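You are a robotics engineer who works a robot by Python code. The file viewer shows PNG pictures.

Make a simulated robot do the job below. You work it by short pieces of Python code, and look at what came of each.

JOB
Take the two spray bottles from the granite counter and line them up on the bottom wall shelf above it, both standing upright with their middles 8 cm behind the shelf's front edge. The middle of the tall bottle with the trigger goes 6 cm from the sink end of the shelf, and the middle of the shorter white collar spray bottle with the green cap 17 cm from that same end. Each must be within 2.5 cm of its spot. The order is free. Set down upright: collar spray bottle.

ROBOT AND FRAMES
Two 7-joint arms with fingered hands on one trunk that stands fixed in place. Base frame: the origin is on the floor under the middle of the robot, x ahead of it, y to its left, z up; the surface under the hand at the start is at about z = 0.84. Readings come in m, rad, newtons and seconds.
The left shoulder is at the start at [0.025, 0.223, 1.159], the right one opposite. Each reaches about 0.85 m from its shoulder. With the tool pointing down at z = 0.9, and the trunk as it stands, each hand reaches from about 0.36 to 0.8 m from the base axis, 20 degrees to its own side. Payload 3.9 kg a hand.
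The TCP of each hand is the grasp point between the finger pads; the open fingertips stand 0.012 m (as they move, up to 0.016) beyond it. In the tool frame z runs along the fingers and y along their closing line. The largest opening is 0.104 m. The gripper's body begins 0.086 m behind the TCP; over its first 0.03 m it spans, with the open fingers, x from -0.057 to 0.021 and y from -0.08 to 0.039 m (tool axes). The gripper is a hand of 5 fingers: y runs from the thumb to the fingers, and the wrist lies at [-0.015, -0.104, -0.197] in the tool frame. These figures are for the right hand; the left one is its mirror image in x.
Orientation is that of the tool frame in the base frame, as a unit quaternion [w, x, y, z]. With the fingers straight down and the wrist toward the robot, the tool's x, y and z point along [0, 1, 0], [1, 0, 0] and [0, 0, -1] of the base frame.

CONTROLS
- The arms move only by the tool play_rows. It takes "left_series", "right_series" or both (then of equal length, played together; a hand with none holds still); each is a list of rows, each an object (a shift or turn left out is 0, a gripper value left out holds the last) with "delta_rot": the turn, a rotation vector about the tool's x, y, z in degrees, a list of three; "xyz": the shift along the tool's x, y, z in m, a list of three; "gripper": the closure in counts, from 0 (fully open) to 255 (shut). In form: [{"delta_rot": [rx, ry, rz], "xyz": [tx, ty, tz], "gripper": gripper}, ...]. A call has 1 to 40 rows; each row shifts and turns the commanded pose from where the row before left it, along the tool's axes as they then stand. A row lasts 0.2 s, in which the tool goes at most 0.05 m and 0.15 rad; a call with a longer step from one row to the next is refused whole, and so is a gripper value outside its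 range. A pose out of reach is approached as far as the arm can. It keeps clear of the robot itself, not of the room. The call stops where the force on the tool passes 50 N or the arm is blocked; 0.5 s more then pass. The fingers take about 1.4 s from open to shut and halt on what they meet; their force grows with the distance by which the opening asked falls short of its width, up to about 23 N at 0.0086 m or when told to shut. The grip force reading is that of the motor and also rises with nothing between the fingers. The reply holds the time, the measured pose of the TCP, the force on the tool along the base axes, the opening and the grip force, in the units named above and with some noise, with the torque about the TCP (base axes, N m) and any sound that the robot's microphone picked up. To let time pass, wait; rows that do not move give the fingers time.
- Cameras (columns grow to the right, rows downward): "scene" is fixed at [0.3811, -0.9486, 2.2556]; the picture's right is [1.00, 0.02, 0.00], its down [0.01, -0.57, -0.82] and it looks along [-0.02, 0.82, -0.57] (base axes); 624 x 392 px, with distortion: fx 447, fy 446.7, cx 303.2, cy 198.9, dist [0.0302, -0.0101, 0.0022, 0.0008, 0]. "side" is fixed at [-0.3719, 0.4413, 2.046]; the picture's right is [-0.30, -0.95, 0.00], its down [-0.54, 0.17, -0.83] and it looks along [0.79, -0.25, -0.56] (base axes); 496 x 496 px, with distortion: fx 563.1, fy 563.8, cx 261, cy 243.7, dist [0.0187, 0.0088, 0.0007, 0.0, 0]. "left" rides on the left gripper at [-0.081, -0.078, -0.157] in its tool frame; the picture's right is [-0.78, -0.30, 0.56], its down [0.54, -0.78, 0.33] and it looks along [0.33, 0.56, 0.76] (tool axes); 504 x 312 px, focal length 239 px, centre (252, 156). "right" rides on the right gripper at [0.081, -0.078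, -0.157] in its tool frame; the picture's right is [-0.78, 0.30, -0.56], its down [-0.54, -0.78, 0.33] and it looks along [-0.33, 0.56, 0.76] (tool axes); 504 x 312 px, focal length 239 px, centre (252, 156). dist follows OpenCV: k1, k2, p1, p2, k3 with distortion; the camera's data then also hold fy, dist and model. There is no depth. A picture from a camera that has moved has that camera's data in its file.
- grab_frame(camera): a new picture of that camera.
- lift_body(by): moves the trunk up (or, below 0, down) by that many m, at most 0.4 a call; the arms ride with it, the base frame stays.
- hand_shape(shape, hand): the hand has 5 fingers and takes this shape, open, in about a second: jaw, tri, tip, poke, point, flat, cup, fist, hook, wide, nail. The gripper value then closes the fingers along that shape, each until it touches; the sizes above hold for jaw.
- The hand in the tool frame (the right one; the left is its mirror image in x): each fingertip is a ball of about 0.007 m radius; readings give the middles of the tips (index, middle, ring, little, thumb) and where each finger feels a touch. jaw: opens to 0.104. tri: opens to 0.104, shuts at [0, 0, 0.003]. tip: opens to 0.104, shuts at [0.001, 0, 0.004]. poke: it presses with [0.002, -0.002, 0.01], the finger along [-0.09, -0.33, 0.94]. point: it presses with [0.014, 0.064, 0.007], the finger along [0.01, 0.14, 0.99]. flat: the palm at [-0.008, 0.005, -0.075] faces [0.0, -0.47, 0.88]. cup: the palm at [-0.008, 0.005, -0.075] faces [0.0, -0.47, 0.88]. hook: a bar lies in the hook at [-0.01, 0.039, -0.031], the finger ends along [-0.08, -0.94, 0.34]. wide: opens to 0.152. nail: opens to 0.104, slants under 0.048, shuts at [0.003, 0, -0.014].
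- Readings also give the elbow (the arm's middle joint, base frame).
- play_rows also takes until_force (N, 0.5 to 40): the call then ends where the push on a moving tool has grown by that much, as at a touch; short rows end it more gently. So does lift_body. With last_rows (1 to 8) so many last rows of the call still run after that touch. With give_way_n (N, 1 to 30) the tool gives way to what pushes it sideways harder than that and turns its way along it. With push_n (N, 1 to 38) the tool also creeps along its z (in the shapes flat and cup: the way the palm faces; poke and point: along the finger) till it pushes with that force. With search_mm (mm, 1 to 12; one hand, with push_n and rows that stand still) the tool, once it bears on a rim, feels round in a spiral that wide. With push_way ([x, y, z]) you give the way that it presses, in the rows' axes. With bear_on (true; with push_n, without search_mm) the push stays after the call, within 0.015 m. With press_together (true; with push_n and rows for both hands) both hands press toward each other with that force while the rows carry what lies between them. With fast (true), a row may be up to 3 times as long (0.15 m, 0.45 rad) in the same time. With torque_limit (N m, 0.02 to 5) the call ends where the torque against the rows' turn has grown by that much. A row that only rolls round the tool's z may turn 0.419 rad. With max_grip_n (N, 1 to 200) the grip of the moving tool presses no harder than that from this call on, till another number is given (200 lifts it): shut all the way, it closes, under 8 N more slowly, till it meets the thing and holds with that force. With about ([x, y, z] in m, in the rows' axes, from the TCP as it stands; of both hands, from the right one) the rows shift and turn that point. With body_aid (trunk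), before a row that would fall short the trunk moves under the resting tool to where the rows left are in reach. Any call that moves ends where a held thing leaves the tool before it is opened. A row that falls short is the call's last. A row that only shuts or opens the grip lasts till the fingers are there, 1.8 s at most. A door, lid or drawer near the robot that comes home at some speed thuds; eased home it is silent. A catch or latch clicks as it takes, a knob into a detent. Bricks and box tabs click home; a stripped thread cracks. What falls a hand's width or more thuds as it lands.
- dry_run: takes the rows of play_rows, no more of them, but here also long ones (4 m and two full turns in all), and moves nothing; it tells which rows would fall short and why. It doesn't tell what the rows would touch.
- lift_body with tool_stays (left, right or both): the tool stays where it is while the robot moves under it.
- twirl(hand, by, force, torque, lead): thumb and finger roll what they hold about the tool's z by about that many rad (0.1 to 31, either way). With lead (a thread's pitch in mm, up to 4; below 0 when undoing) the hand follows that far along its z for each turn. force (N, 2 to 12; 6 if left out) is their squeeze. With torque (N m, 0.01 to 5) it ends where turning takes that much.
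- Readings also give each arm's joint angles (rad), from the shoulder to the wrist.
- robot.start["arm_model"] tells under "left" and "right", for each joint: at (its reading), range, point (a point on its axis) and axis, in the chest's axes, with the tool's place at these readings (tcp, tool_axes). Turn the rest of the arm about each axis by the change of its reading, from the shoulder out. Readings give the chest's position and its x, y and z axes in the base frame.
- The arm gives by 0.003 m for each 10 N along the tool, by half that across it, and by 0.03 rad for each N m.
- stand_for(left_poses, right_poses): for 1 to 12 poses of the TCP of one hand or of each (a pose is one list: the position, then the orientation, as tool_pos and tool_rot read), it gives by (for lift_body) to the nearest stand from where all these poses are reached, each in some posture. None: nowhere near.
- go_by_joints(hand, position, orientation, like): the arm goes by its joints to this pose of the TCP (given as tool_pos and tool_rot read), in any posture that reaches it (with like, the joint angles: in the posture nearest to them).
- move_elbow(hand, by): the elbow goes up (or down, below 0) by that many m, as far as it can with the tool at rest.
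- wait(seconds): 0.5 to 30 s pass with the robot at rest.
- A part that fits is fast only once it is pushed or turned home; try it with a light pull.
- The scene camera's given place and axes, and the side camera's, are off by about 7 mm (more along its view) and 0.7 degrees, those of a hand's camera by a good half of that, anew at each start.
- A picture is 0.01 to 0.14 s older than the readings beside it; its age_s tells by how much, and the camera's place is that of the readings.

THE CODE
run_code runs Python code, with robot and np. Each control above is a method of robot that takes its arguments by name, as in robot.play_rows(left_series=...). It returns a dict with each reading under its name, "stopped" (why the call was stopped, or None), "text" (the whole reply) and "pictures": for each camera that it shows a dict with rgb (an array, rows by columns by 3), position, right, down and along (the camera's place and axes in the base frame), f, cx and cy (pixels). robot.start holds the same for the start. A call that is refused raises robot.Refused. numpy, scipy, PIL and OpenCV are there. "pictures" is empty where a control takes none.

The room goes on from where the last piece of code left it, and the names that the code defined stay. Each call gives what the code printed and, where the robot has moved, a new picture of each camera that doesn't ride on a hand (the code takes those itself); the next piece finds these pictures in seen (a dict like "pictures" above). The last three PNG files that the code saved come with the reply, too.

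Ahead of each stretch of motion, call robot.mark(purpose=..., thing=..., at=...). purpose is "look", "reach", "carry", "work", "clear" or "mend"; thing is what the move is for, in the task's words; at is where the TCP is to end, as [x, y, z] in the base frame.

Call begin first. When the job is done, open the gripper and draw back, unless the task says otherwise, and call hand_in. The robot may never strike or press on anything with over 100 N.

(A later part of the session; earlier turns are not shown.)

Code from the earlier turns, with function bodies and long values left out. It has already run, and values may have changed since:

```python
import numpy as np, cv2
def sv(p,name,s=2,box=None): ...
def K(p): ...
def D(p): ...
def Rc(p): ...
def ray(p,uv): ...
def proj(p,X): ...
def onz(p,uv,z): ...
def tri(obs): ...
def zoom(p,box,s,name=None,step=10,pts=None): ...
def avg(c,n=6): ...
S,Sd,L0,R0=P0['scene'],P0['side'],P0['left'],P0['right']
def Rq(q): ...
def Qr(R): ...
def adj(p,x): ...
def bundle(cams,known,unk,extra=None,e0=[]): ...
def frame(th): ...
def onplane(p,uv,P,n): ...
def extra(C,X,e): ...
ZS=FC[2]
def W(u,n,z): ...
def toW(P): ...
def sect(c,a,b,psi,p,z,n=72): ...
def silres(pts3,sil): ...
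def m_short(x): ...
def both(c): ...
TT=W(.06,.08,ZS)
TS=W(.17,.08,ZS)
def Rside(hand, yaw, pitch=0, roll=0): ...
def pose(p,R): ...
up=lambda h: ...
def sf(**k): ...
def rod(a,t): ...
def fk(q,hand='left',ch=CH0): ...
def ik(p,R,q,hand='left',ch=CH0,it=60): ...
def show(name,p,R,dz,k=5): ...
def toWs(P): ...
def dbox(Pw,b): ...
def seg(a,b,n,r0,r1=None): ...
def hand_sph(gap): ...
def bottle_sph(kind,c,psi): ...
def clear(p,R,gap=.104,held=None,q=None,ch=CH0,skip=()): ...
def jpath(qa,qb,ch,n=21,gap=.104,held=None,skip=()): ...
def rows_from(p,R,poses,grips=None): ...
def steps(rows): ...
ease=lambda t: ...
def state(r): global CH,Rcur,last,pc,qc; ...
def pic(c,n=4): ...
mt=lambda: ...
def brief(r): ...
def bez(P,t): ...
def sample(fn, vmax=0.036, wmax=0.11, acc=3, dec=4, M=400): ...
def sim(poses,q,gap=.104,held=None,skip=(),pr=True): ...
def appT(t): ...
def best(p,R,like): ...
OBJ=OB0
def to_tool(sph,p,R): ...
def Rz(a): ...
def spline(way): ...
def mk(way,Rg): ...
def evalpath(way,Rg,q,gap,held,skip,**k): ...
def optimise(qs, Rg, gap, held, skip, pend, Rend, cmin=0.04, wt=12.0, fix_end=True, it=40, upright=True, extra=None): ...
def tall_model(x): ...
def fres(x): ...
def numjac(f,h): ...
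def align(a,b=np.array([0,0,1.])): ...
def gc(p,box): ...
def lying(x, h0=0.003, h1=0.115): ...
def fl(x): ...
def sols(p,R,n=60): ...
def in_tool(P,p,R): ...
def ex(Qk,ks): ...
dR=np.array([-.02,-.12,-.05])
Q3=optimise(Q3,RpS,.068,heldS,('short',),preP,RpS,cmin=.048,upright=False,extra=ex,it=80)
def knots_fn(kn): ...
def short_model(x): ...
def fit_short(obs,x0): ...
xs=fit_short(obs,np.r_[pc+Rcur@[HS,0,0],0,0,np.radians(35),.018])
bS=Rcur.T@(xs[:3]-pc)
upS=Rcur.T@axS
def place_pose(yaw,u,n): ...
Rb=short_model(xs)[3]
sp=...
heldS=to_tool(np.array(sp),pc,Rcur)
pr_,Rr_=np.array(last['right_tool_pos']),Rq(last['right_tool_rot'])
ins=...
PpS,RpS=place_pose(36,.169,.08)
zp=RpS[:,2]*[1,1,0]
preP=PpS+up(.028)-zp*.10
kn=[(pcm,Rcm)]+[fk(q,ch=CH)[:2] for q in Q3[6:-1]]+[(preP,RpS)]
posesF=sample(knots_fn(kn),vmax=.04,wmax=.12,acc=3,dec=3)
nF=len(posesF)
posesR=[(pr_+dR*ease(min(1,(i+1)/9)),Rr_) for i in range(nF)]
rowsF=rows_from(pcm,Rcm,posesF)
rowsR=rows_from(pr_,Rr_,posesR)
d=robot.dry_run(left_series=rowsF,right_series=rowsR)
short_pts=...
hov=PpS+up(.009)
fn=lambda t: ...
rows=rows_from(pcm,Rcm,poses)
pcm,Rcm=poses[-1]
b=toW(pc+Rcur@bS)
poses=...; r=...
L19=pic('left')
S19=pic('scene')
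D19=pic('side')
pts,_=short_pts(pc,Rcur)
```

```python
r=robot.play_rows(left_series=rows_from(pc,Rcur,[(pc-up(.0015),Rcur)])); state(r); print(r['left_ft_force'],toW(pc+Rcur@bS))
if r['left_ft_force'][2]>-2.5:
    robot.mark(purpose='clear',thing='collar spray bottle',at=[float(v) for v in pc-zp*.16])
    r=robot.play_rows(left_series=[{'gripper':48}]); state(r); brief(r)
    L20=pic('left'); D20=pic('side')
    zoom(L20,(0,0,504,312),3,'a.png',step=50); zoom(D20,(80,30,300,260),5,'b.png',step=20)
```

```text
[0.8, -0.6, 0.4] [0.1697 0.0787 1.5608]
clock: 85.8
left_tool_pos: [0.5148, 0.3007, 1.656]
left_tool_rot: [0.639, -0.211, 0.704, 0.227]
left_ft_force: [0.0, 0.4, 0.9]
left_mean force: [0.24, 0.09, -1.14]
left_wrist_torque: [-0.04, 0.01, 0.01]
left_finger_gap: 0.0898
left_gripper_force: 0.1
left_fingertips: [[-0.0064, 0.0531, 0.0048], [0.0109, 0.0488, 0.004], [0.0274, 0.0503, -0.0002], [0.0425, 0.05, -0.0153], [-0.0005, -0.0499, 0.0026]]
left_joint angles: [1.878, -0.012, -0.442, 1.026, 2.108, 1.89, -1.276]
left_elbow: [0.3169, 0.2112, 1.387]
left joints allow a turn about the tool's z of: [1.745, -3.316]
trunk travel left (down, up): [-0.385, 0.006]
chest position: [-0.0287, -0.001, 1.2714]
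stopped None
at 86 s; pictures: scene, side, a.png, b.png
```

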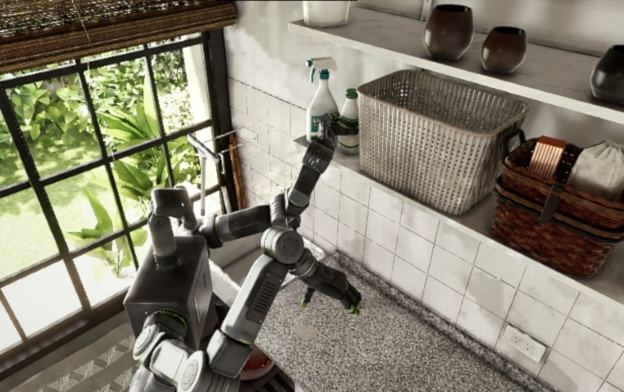

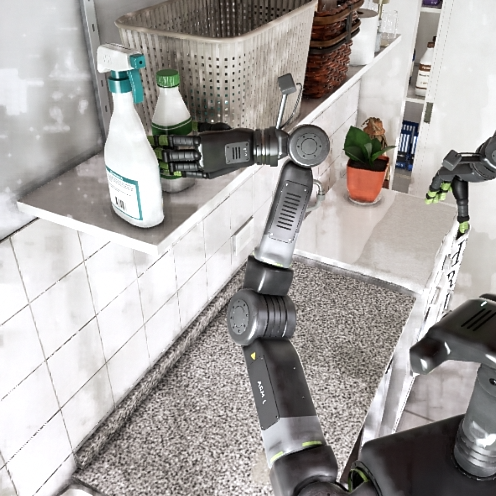

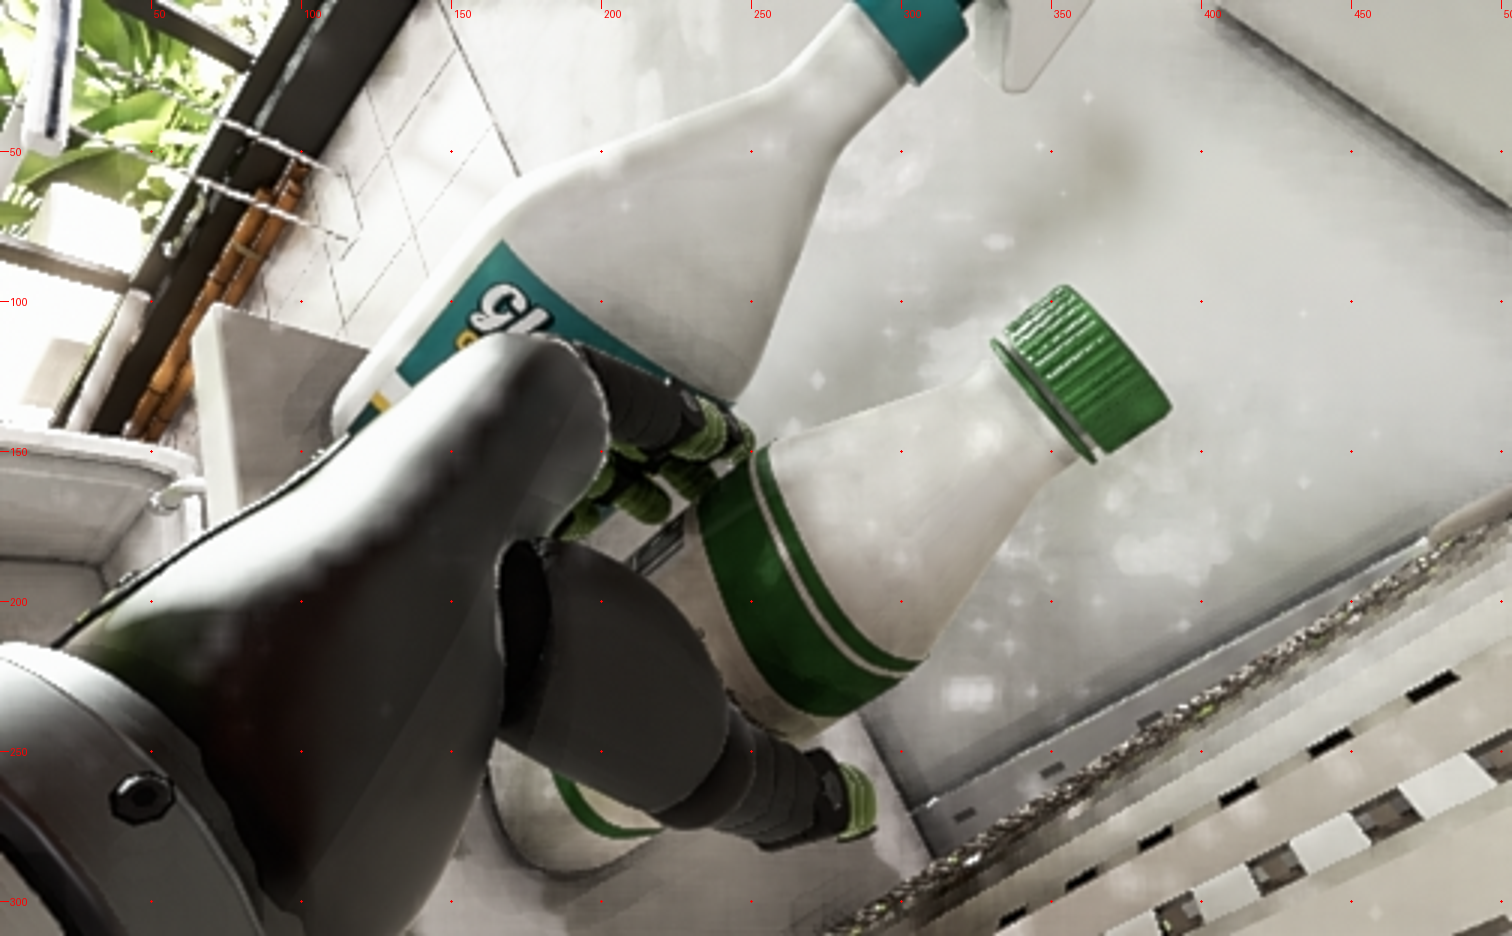

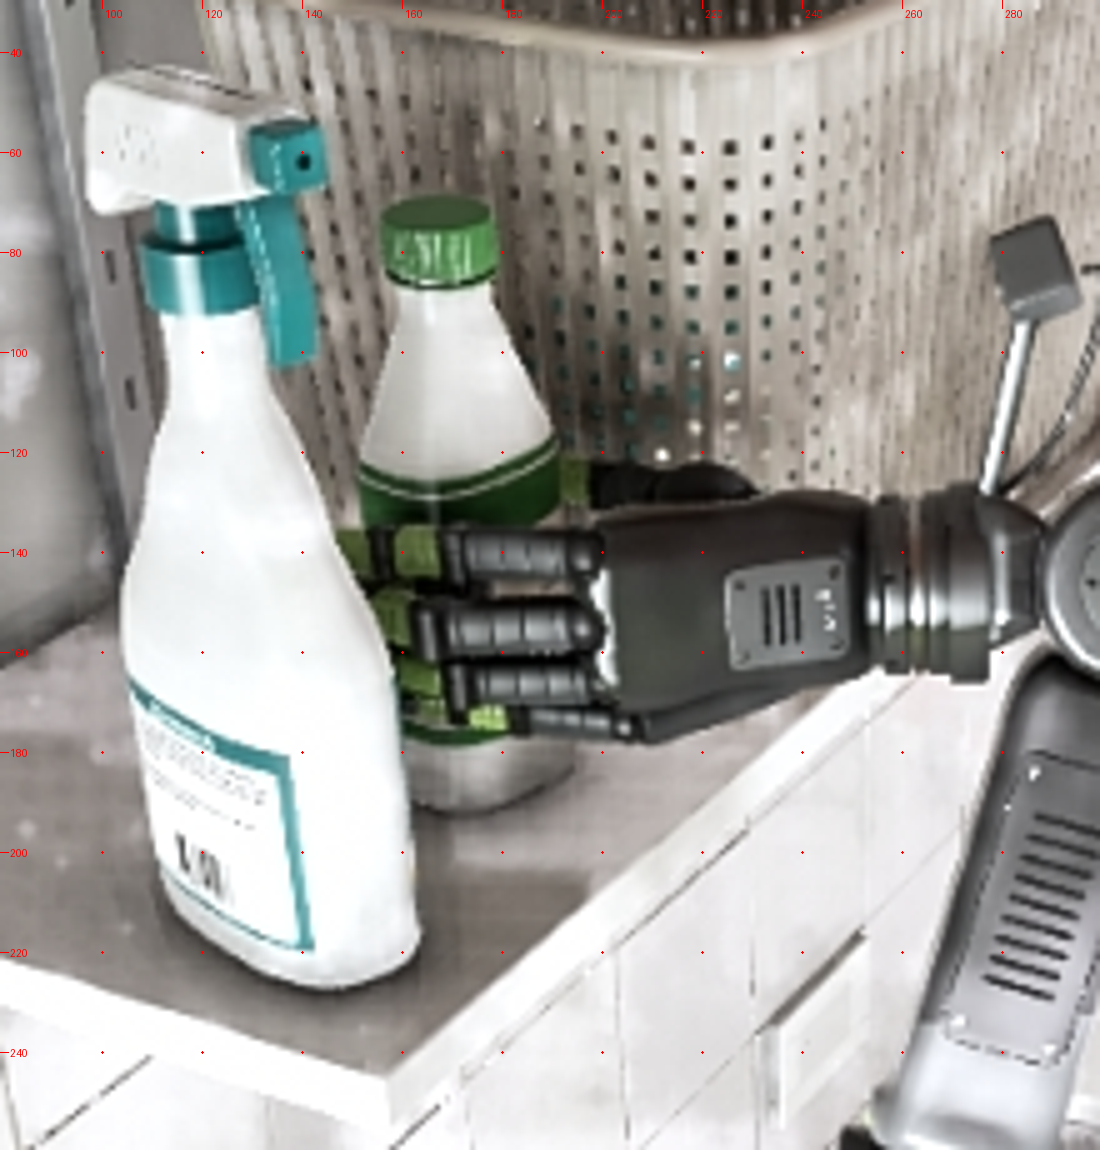

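```python
ds=[.006,.018,.036,.058,.084,.112,.138,.158,.17]
poses=[(pc-zp*d,Rcur) for d in ds]; rows=rows_from(pc,Rcur,poses,[None]*6+[0,None,None])
OBJ['short']=bottle_sph('short',W(.17,.08,ZS),np.radians(126))
print([clear(p,R,.088)[0] for p,R in poses])
d=robot.dry_run(left_series=rows); print(d['text'])
if d['text'].startswith('every row'):
    r=robot.play_rows(left_series=rows); state(r); brief(r); print(toW(pc))
    L21=pic('left'); D21=pic('side'); S21=pic('scene')
    tg=np.vstack([TT,TS,TS+up(.1995),TT+up(.209)]+[W(0,n,ZS) for n in np.arange(0,.29,.04)]+[W(u,0,ZS) for u in np.arange(0,.25,.04)])
    zoom(L21,(0,0,504,312),3,'a.png',step=50,pts=proj(L21,tg)); zoom(D21,(60,30,260,260),5,'b.png',step=20,pts=proj(D21,tg)); zoom(S21,(270,40,400,190),7,'c.png',pts=proj(S21,tg))
```

```text
[(0.003, 'hand-short'), (0.007, 'hand-short'), (0.011, 'hand-basket_mid'), (0.015, 'hand-basket_mid'), (0.026, 'hand-basket_mid'), (0.05, 'hand-basket_mid'), (0.074, 'hand-basket_mid'), (0.093, 'hand-basket_mid'), (0.103, 'hand-shelf')]
every row is in reach
left fingertips at the last pose, as now bent (base frame): [[0.353, 0.249, 1.664], [0.353, 0.245, 1.647], [0.347, 0.243, 1.631], [0.334, 0.234, 1.617], [0.411, 0.164, 1.653]]
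clock: 88.2
left_tool_pos: [0.378, 0.2044, 1.6574]
left_tool_rot: [0.635, -0.212, 0.708, 0.225]
left_ft_force: [1.0, 0.5, 0.2]
left_wrist_torque: [0.02, -0.01, 0.0]
left_finger_gap: 0.1019
left_gripper_force: 0.0
left_fingertips: [[-0.0056, 0.0585, 0.003], [0.0108, 0.0588, 0.0039], [0.0274, 0.0588, -0.0004], [0.0425, 0.0535, -0.0184], [-0.0002, -0.0593, 0.0013]]
left_joint angles: [1.854, -0.298, -0.328, 1.353, 1.646, 2.018, -1.702]
left_elbow: [0.3011, 0.1192, 1.3783]
left joints allow a turn about the tool's z of: [1.745, -0.175]
trunk travel left (down, up): [-0.385, 0.006]
chest position: [-0.0284, -0.0014, 1.2711]
stopped None
[ 0.1439 -0.0892  1.6574]
at 88 s; pictures: scene, side, a.png, b.png, c.png
```

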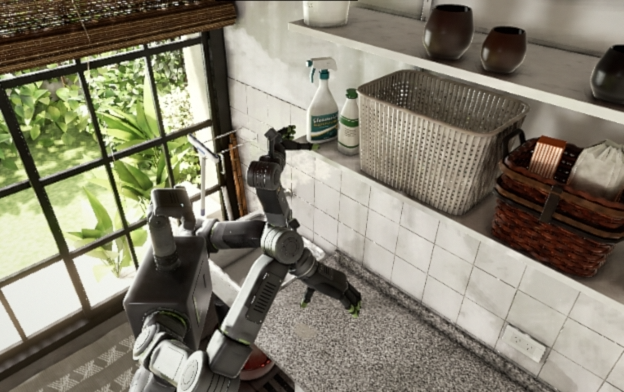

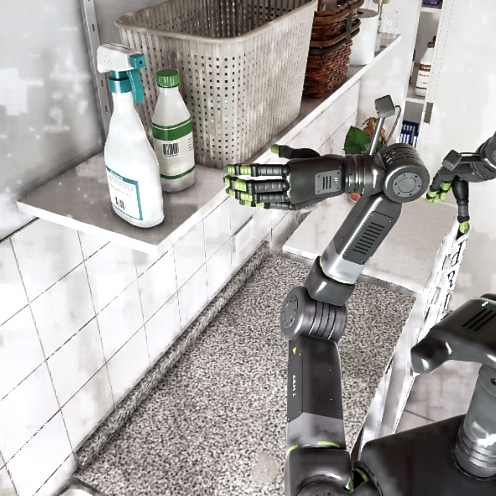

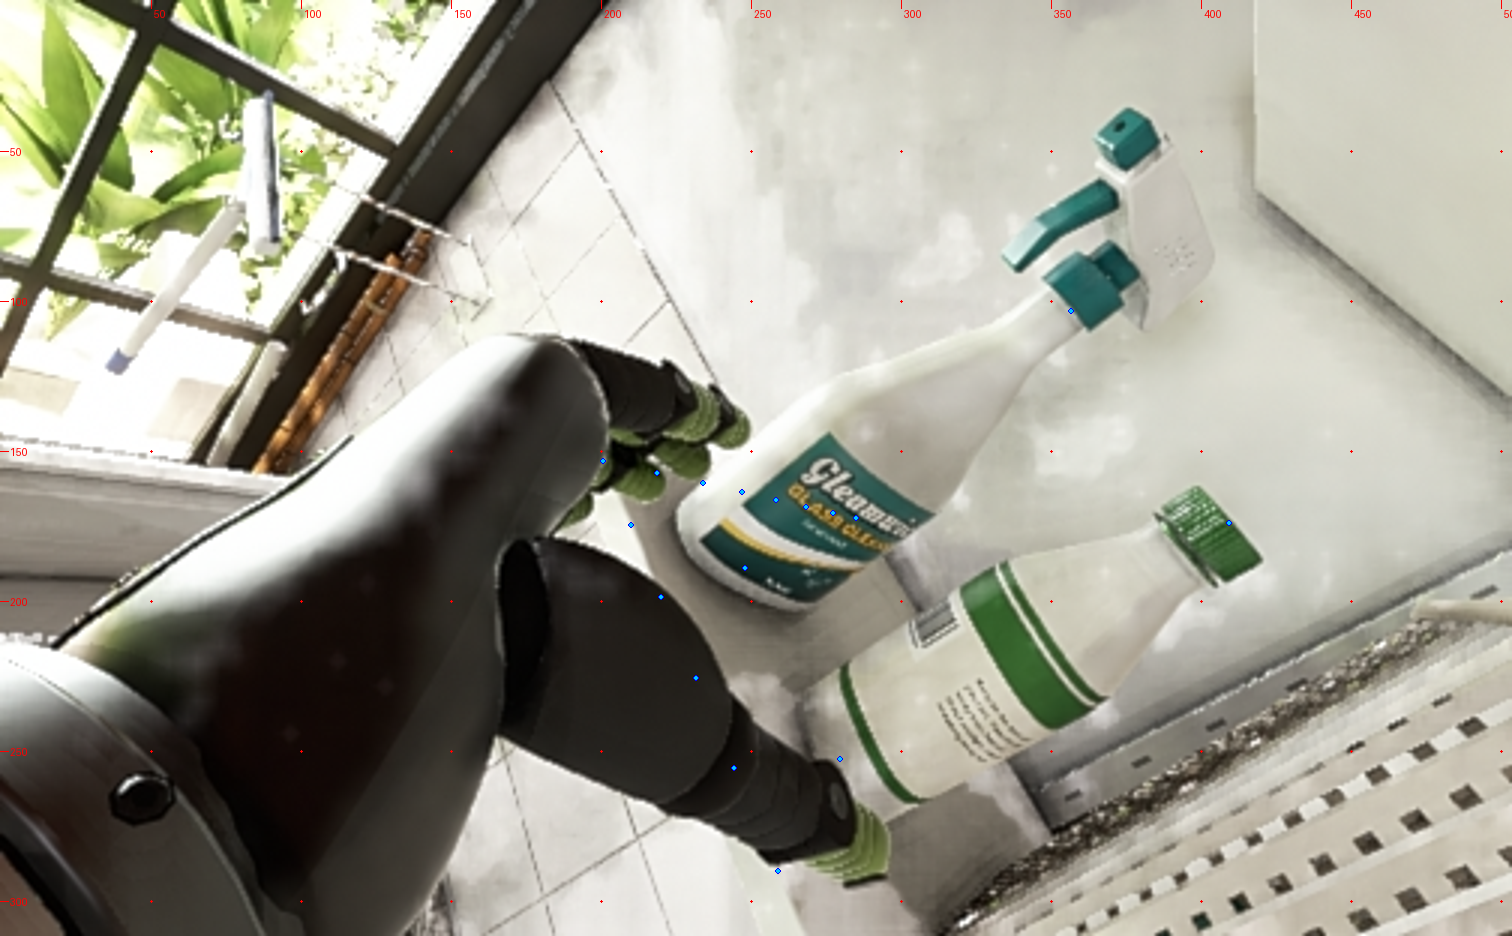

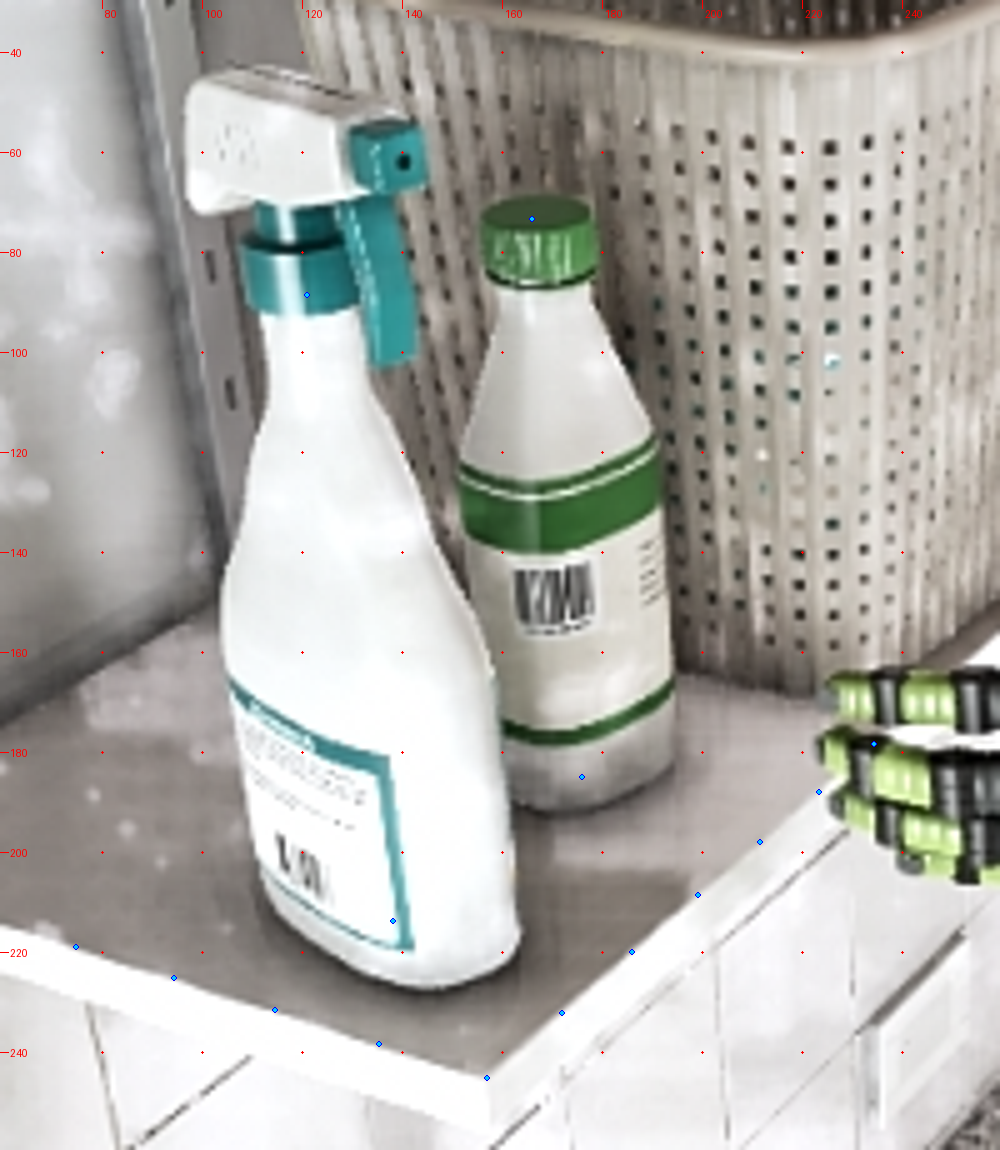

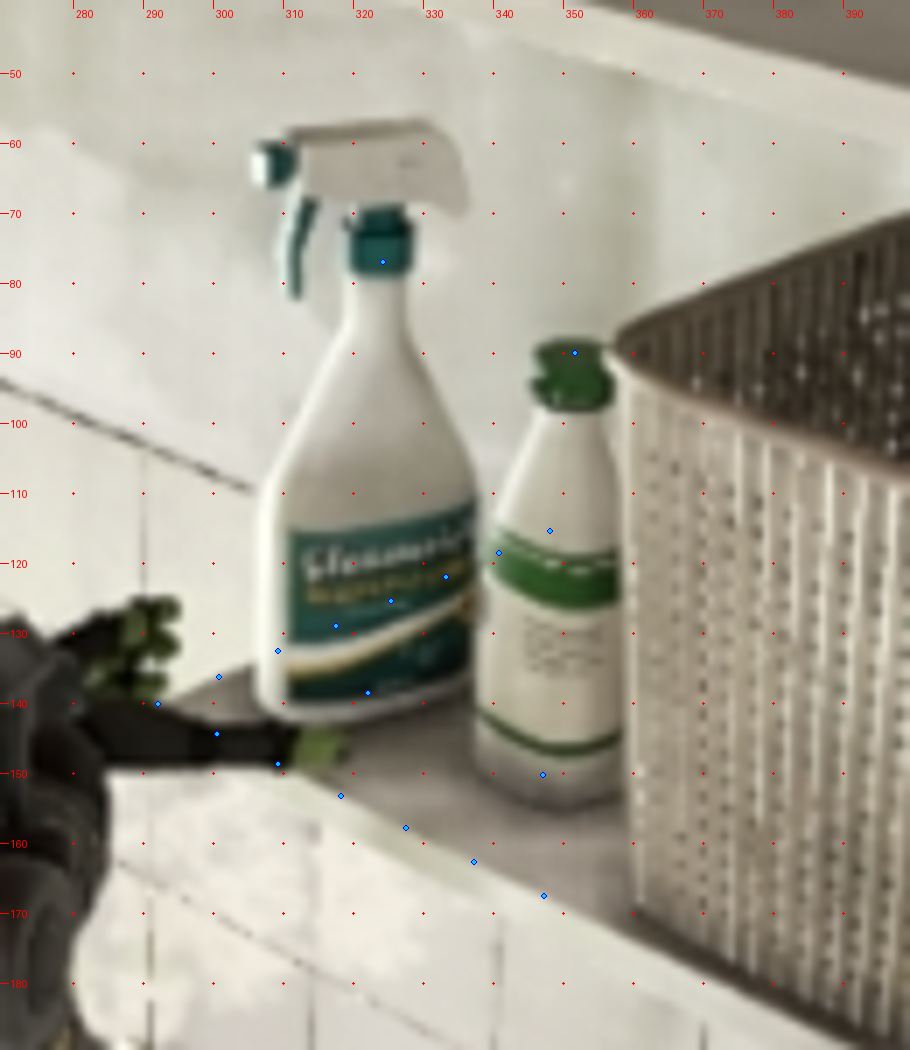

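```python
D22=pic('side',6); S22=pic('scene',6)
capP,e=tri([(D22,np.array((166.8,72.2))),(S22,np.array((351.3,89.6))),(L21,np.array((409.8,174.3)))]); print('collar bottle cap (u,n,z)',toW(capP),e)
colP,e=tri([(D22,np.array((120.3,88.3))),(S22,np.array((324,77.3))),(L21,np.array((355.8,101.3)))]); print('tall bottle neck (u,n,z)',toW(colP),e)
print('green centroid then/now',gc(D21,(150,60,200,145)),gc(D22,(150,60,200,145)))
sv({'rgb':((S['rgb'].astype(float)+S22['rgb'])/2)},'a.png',2); sv({'rgb':((Sd['rgb'].astype(float)+D22['rgb'])/2)},'b.png',2)
```

```text
collar bottle cap (u,n,z) [0.1706 0.0785 1.7595] [array([0. , 0.4]), array([0.1, 0.1]), array([ 0.6, -0.7])]
tall bottle neck (u,n,z) [0.0586 0.0796 1.768 ] [array([0.2, 0.4]), array([-0.2, -0.5]), array([-0. ,  0.8])]
green centroid then/now [172.59 111.61] [172.6  111.53]
at 88 s; pictures: a.png, b.png
```

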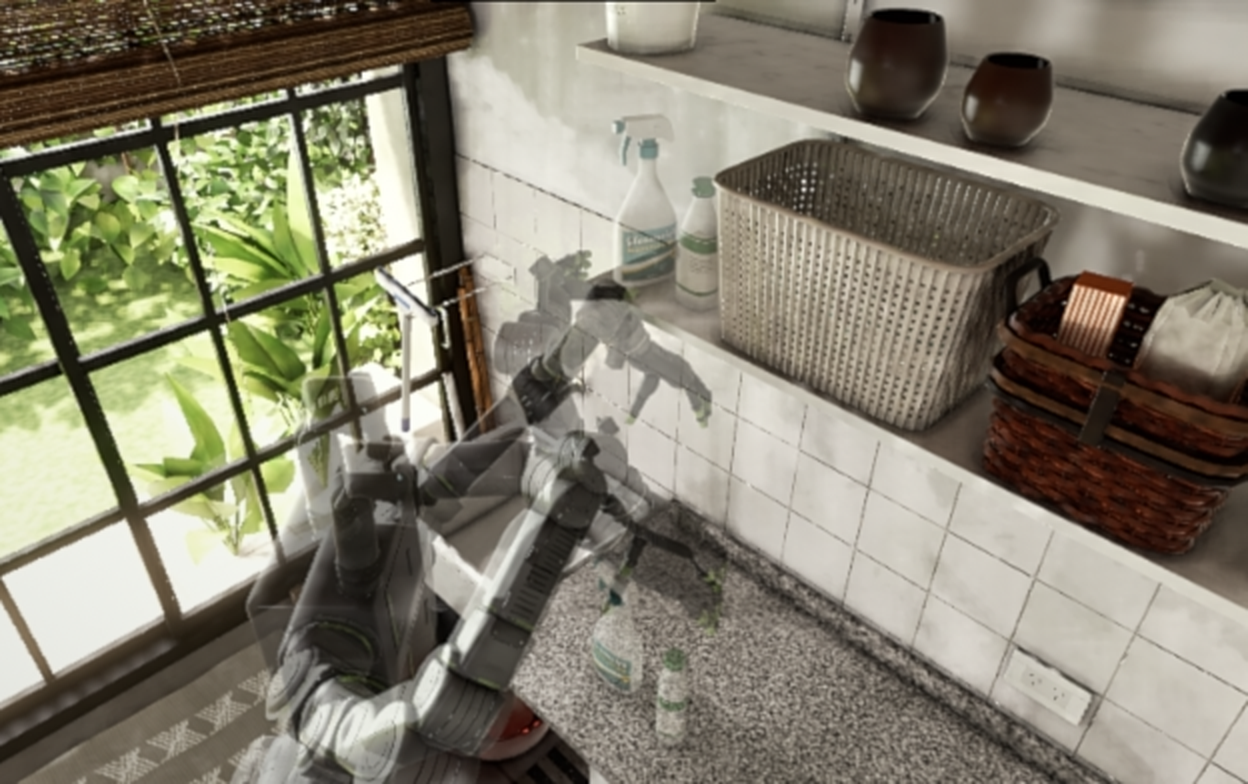

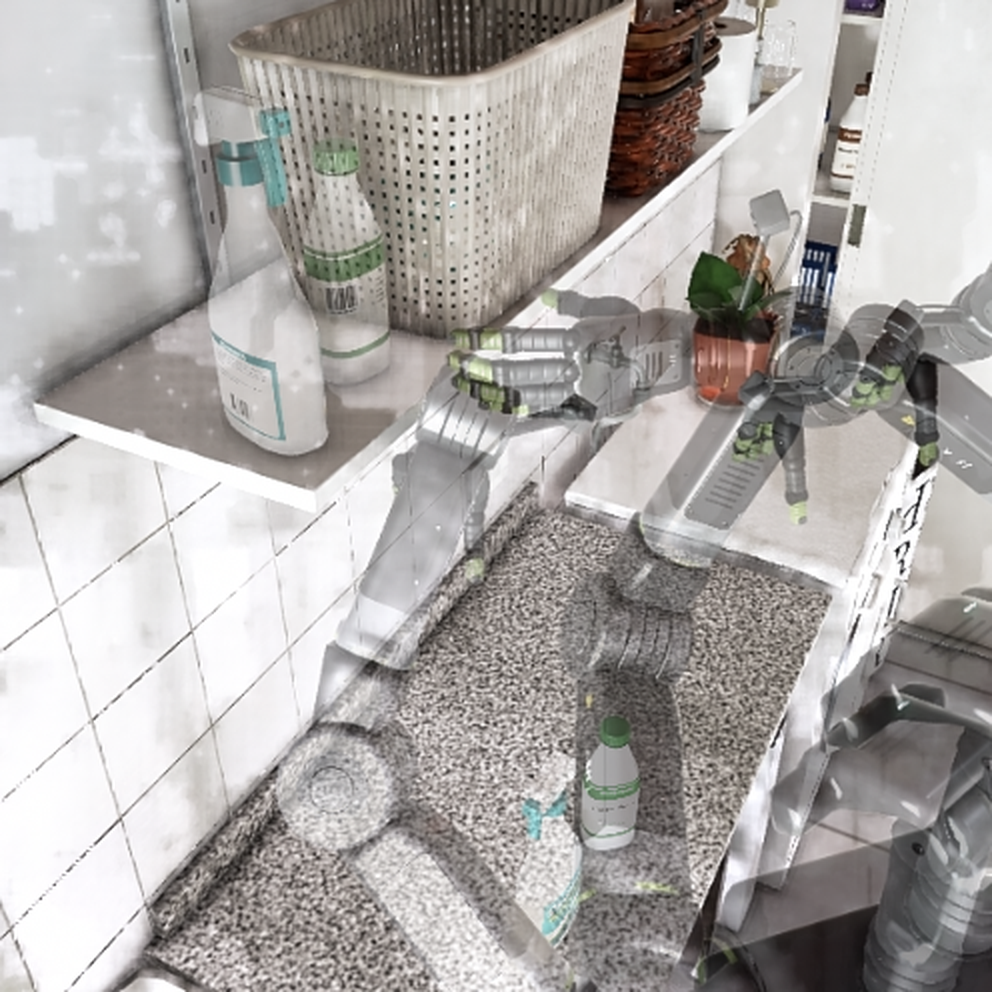

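Request:
hand_in()

```text
Handed in.
```

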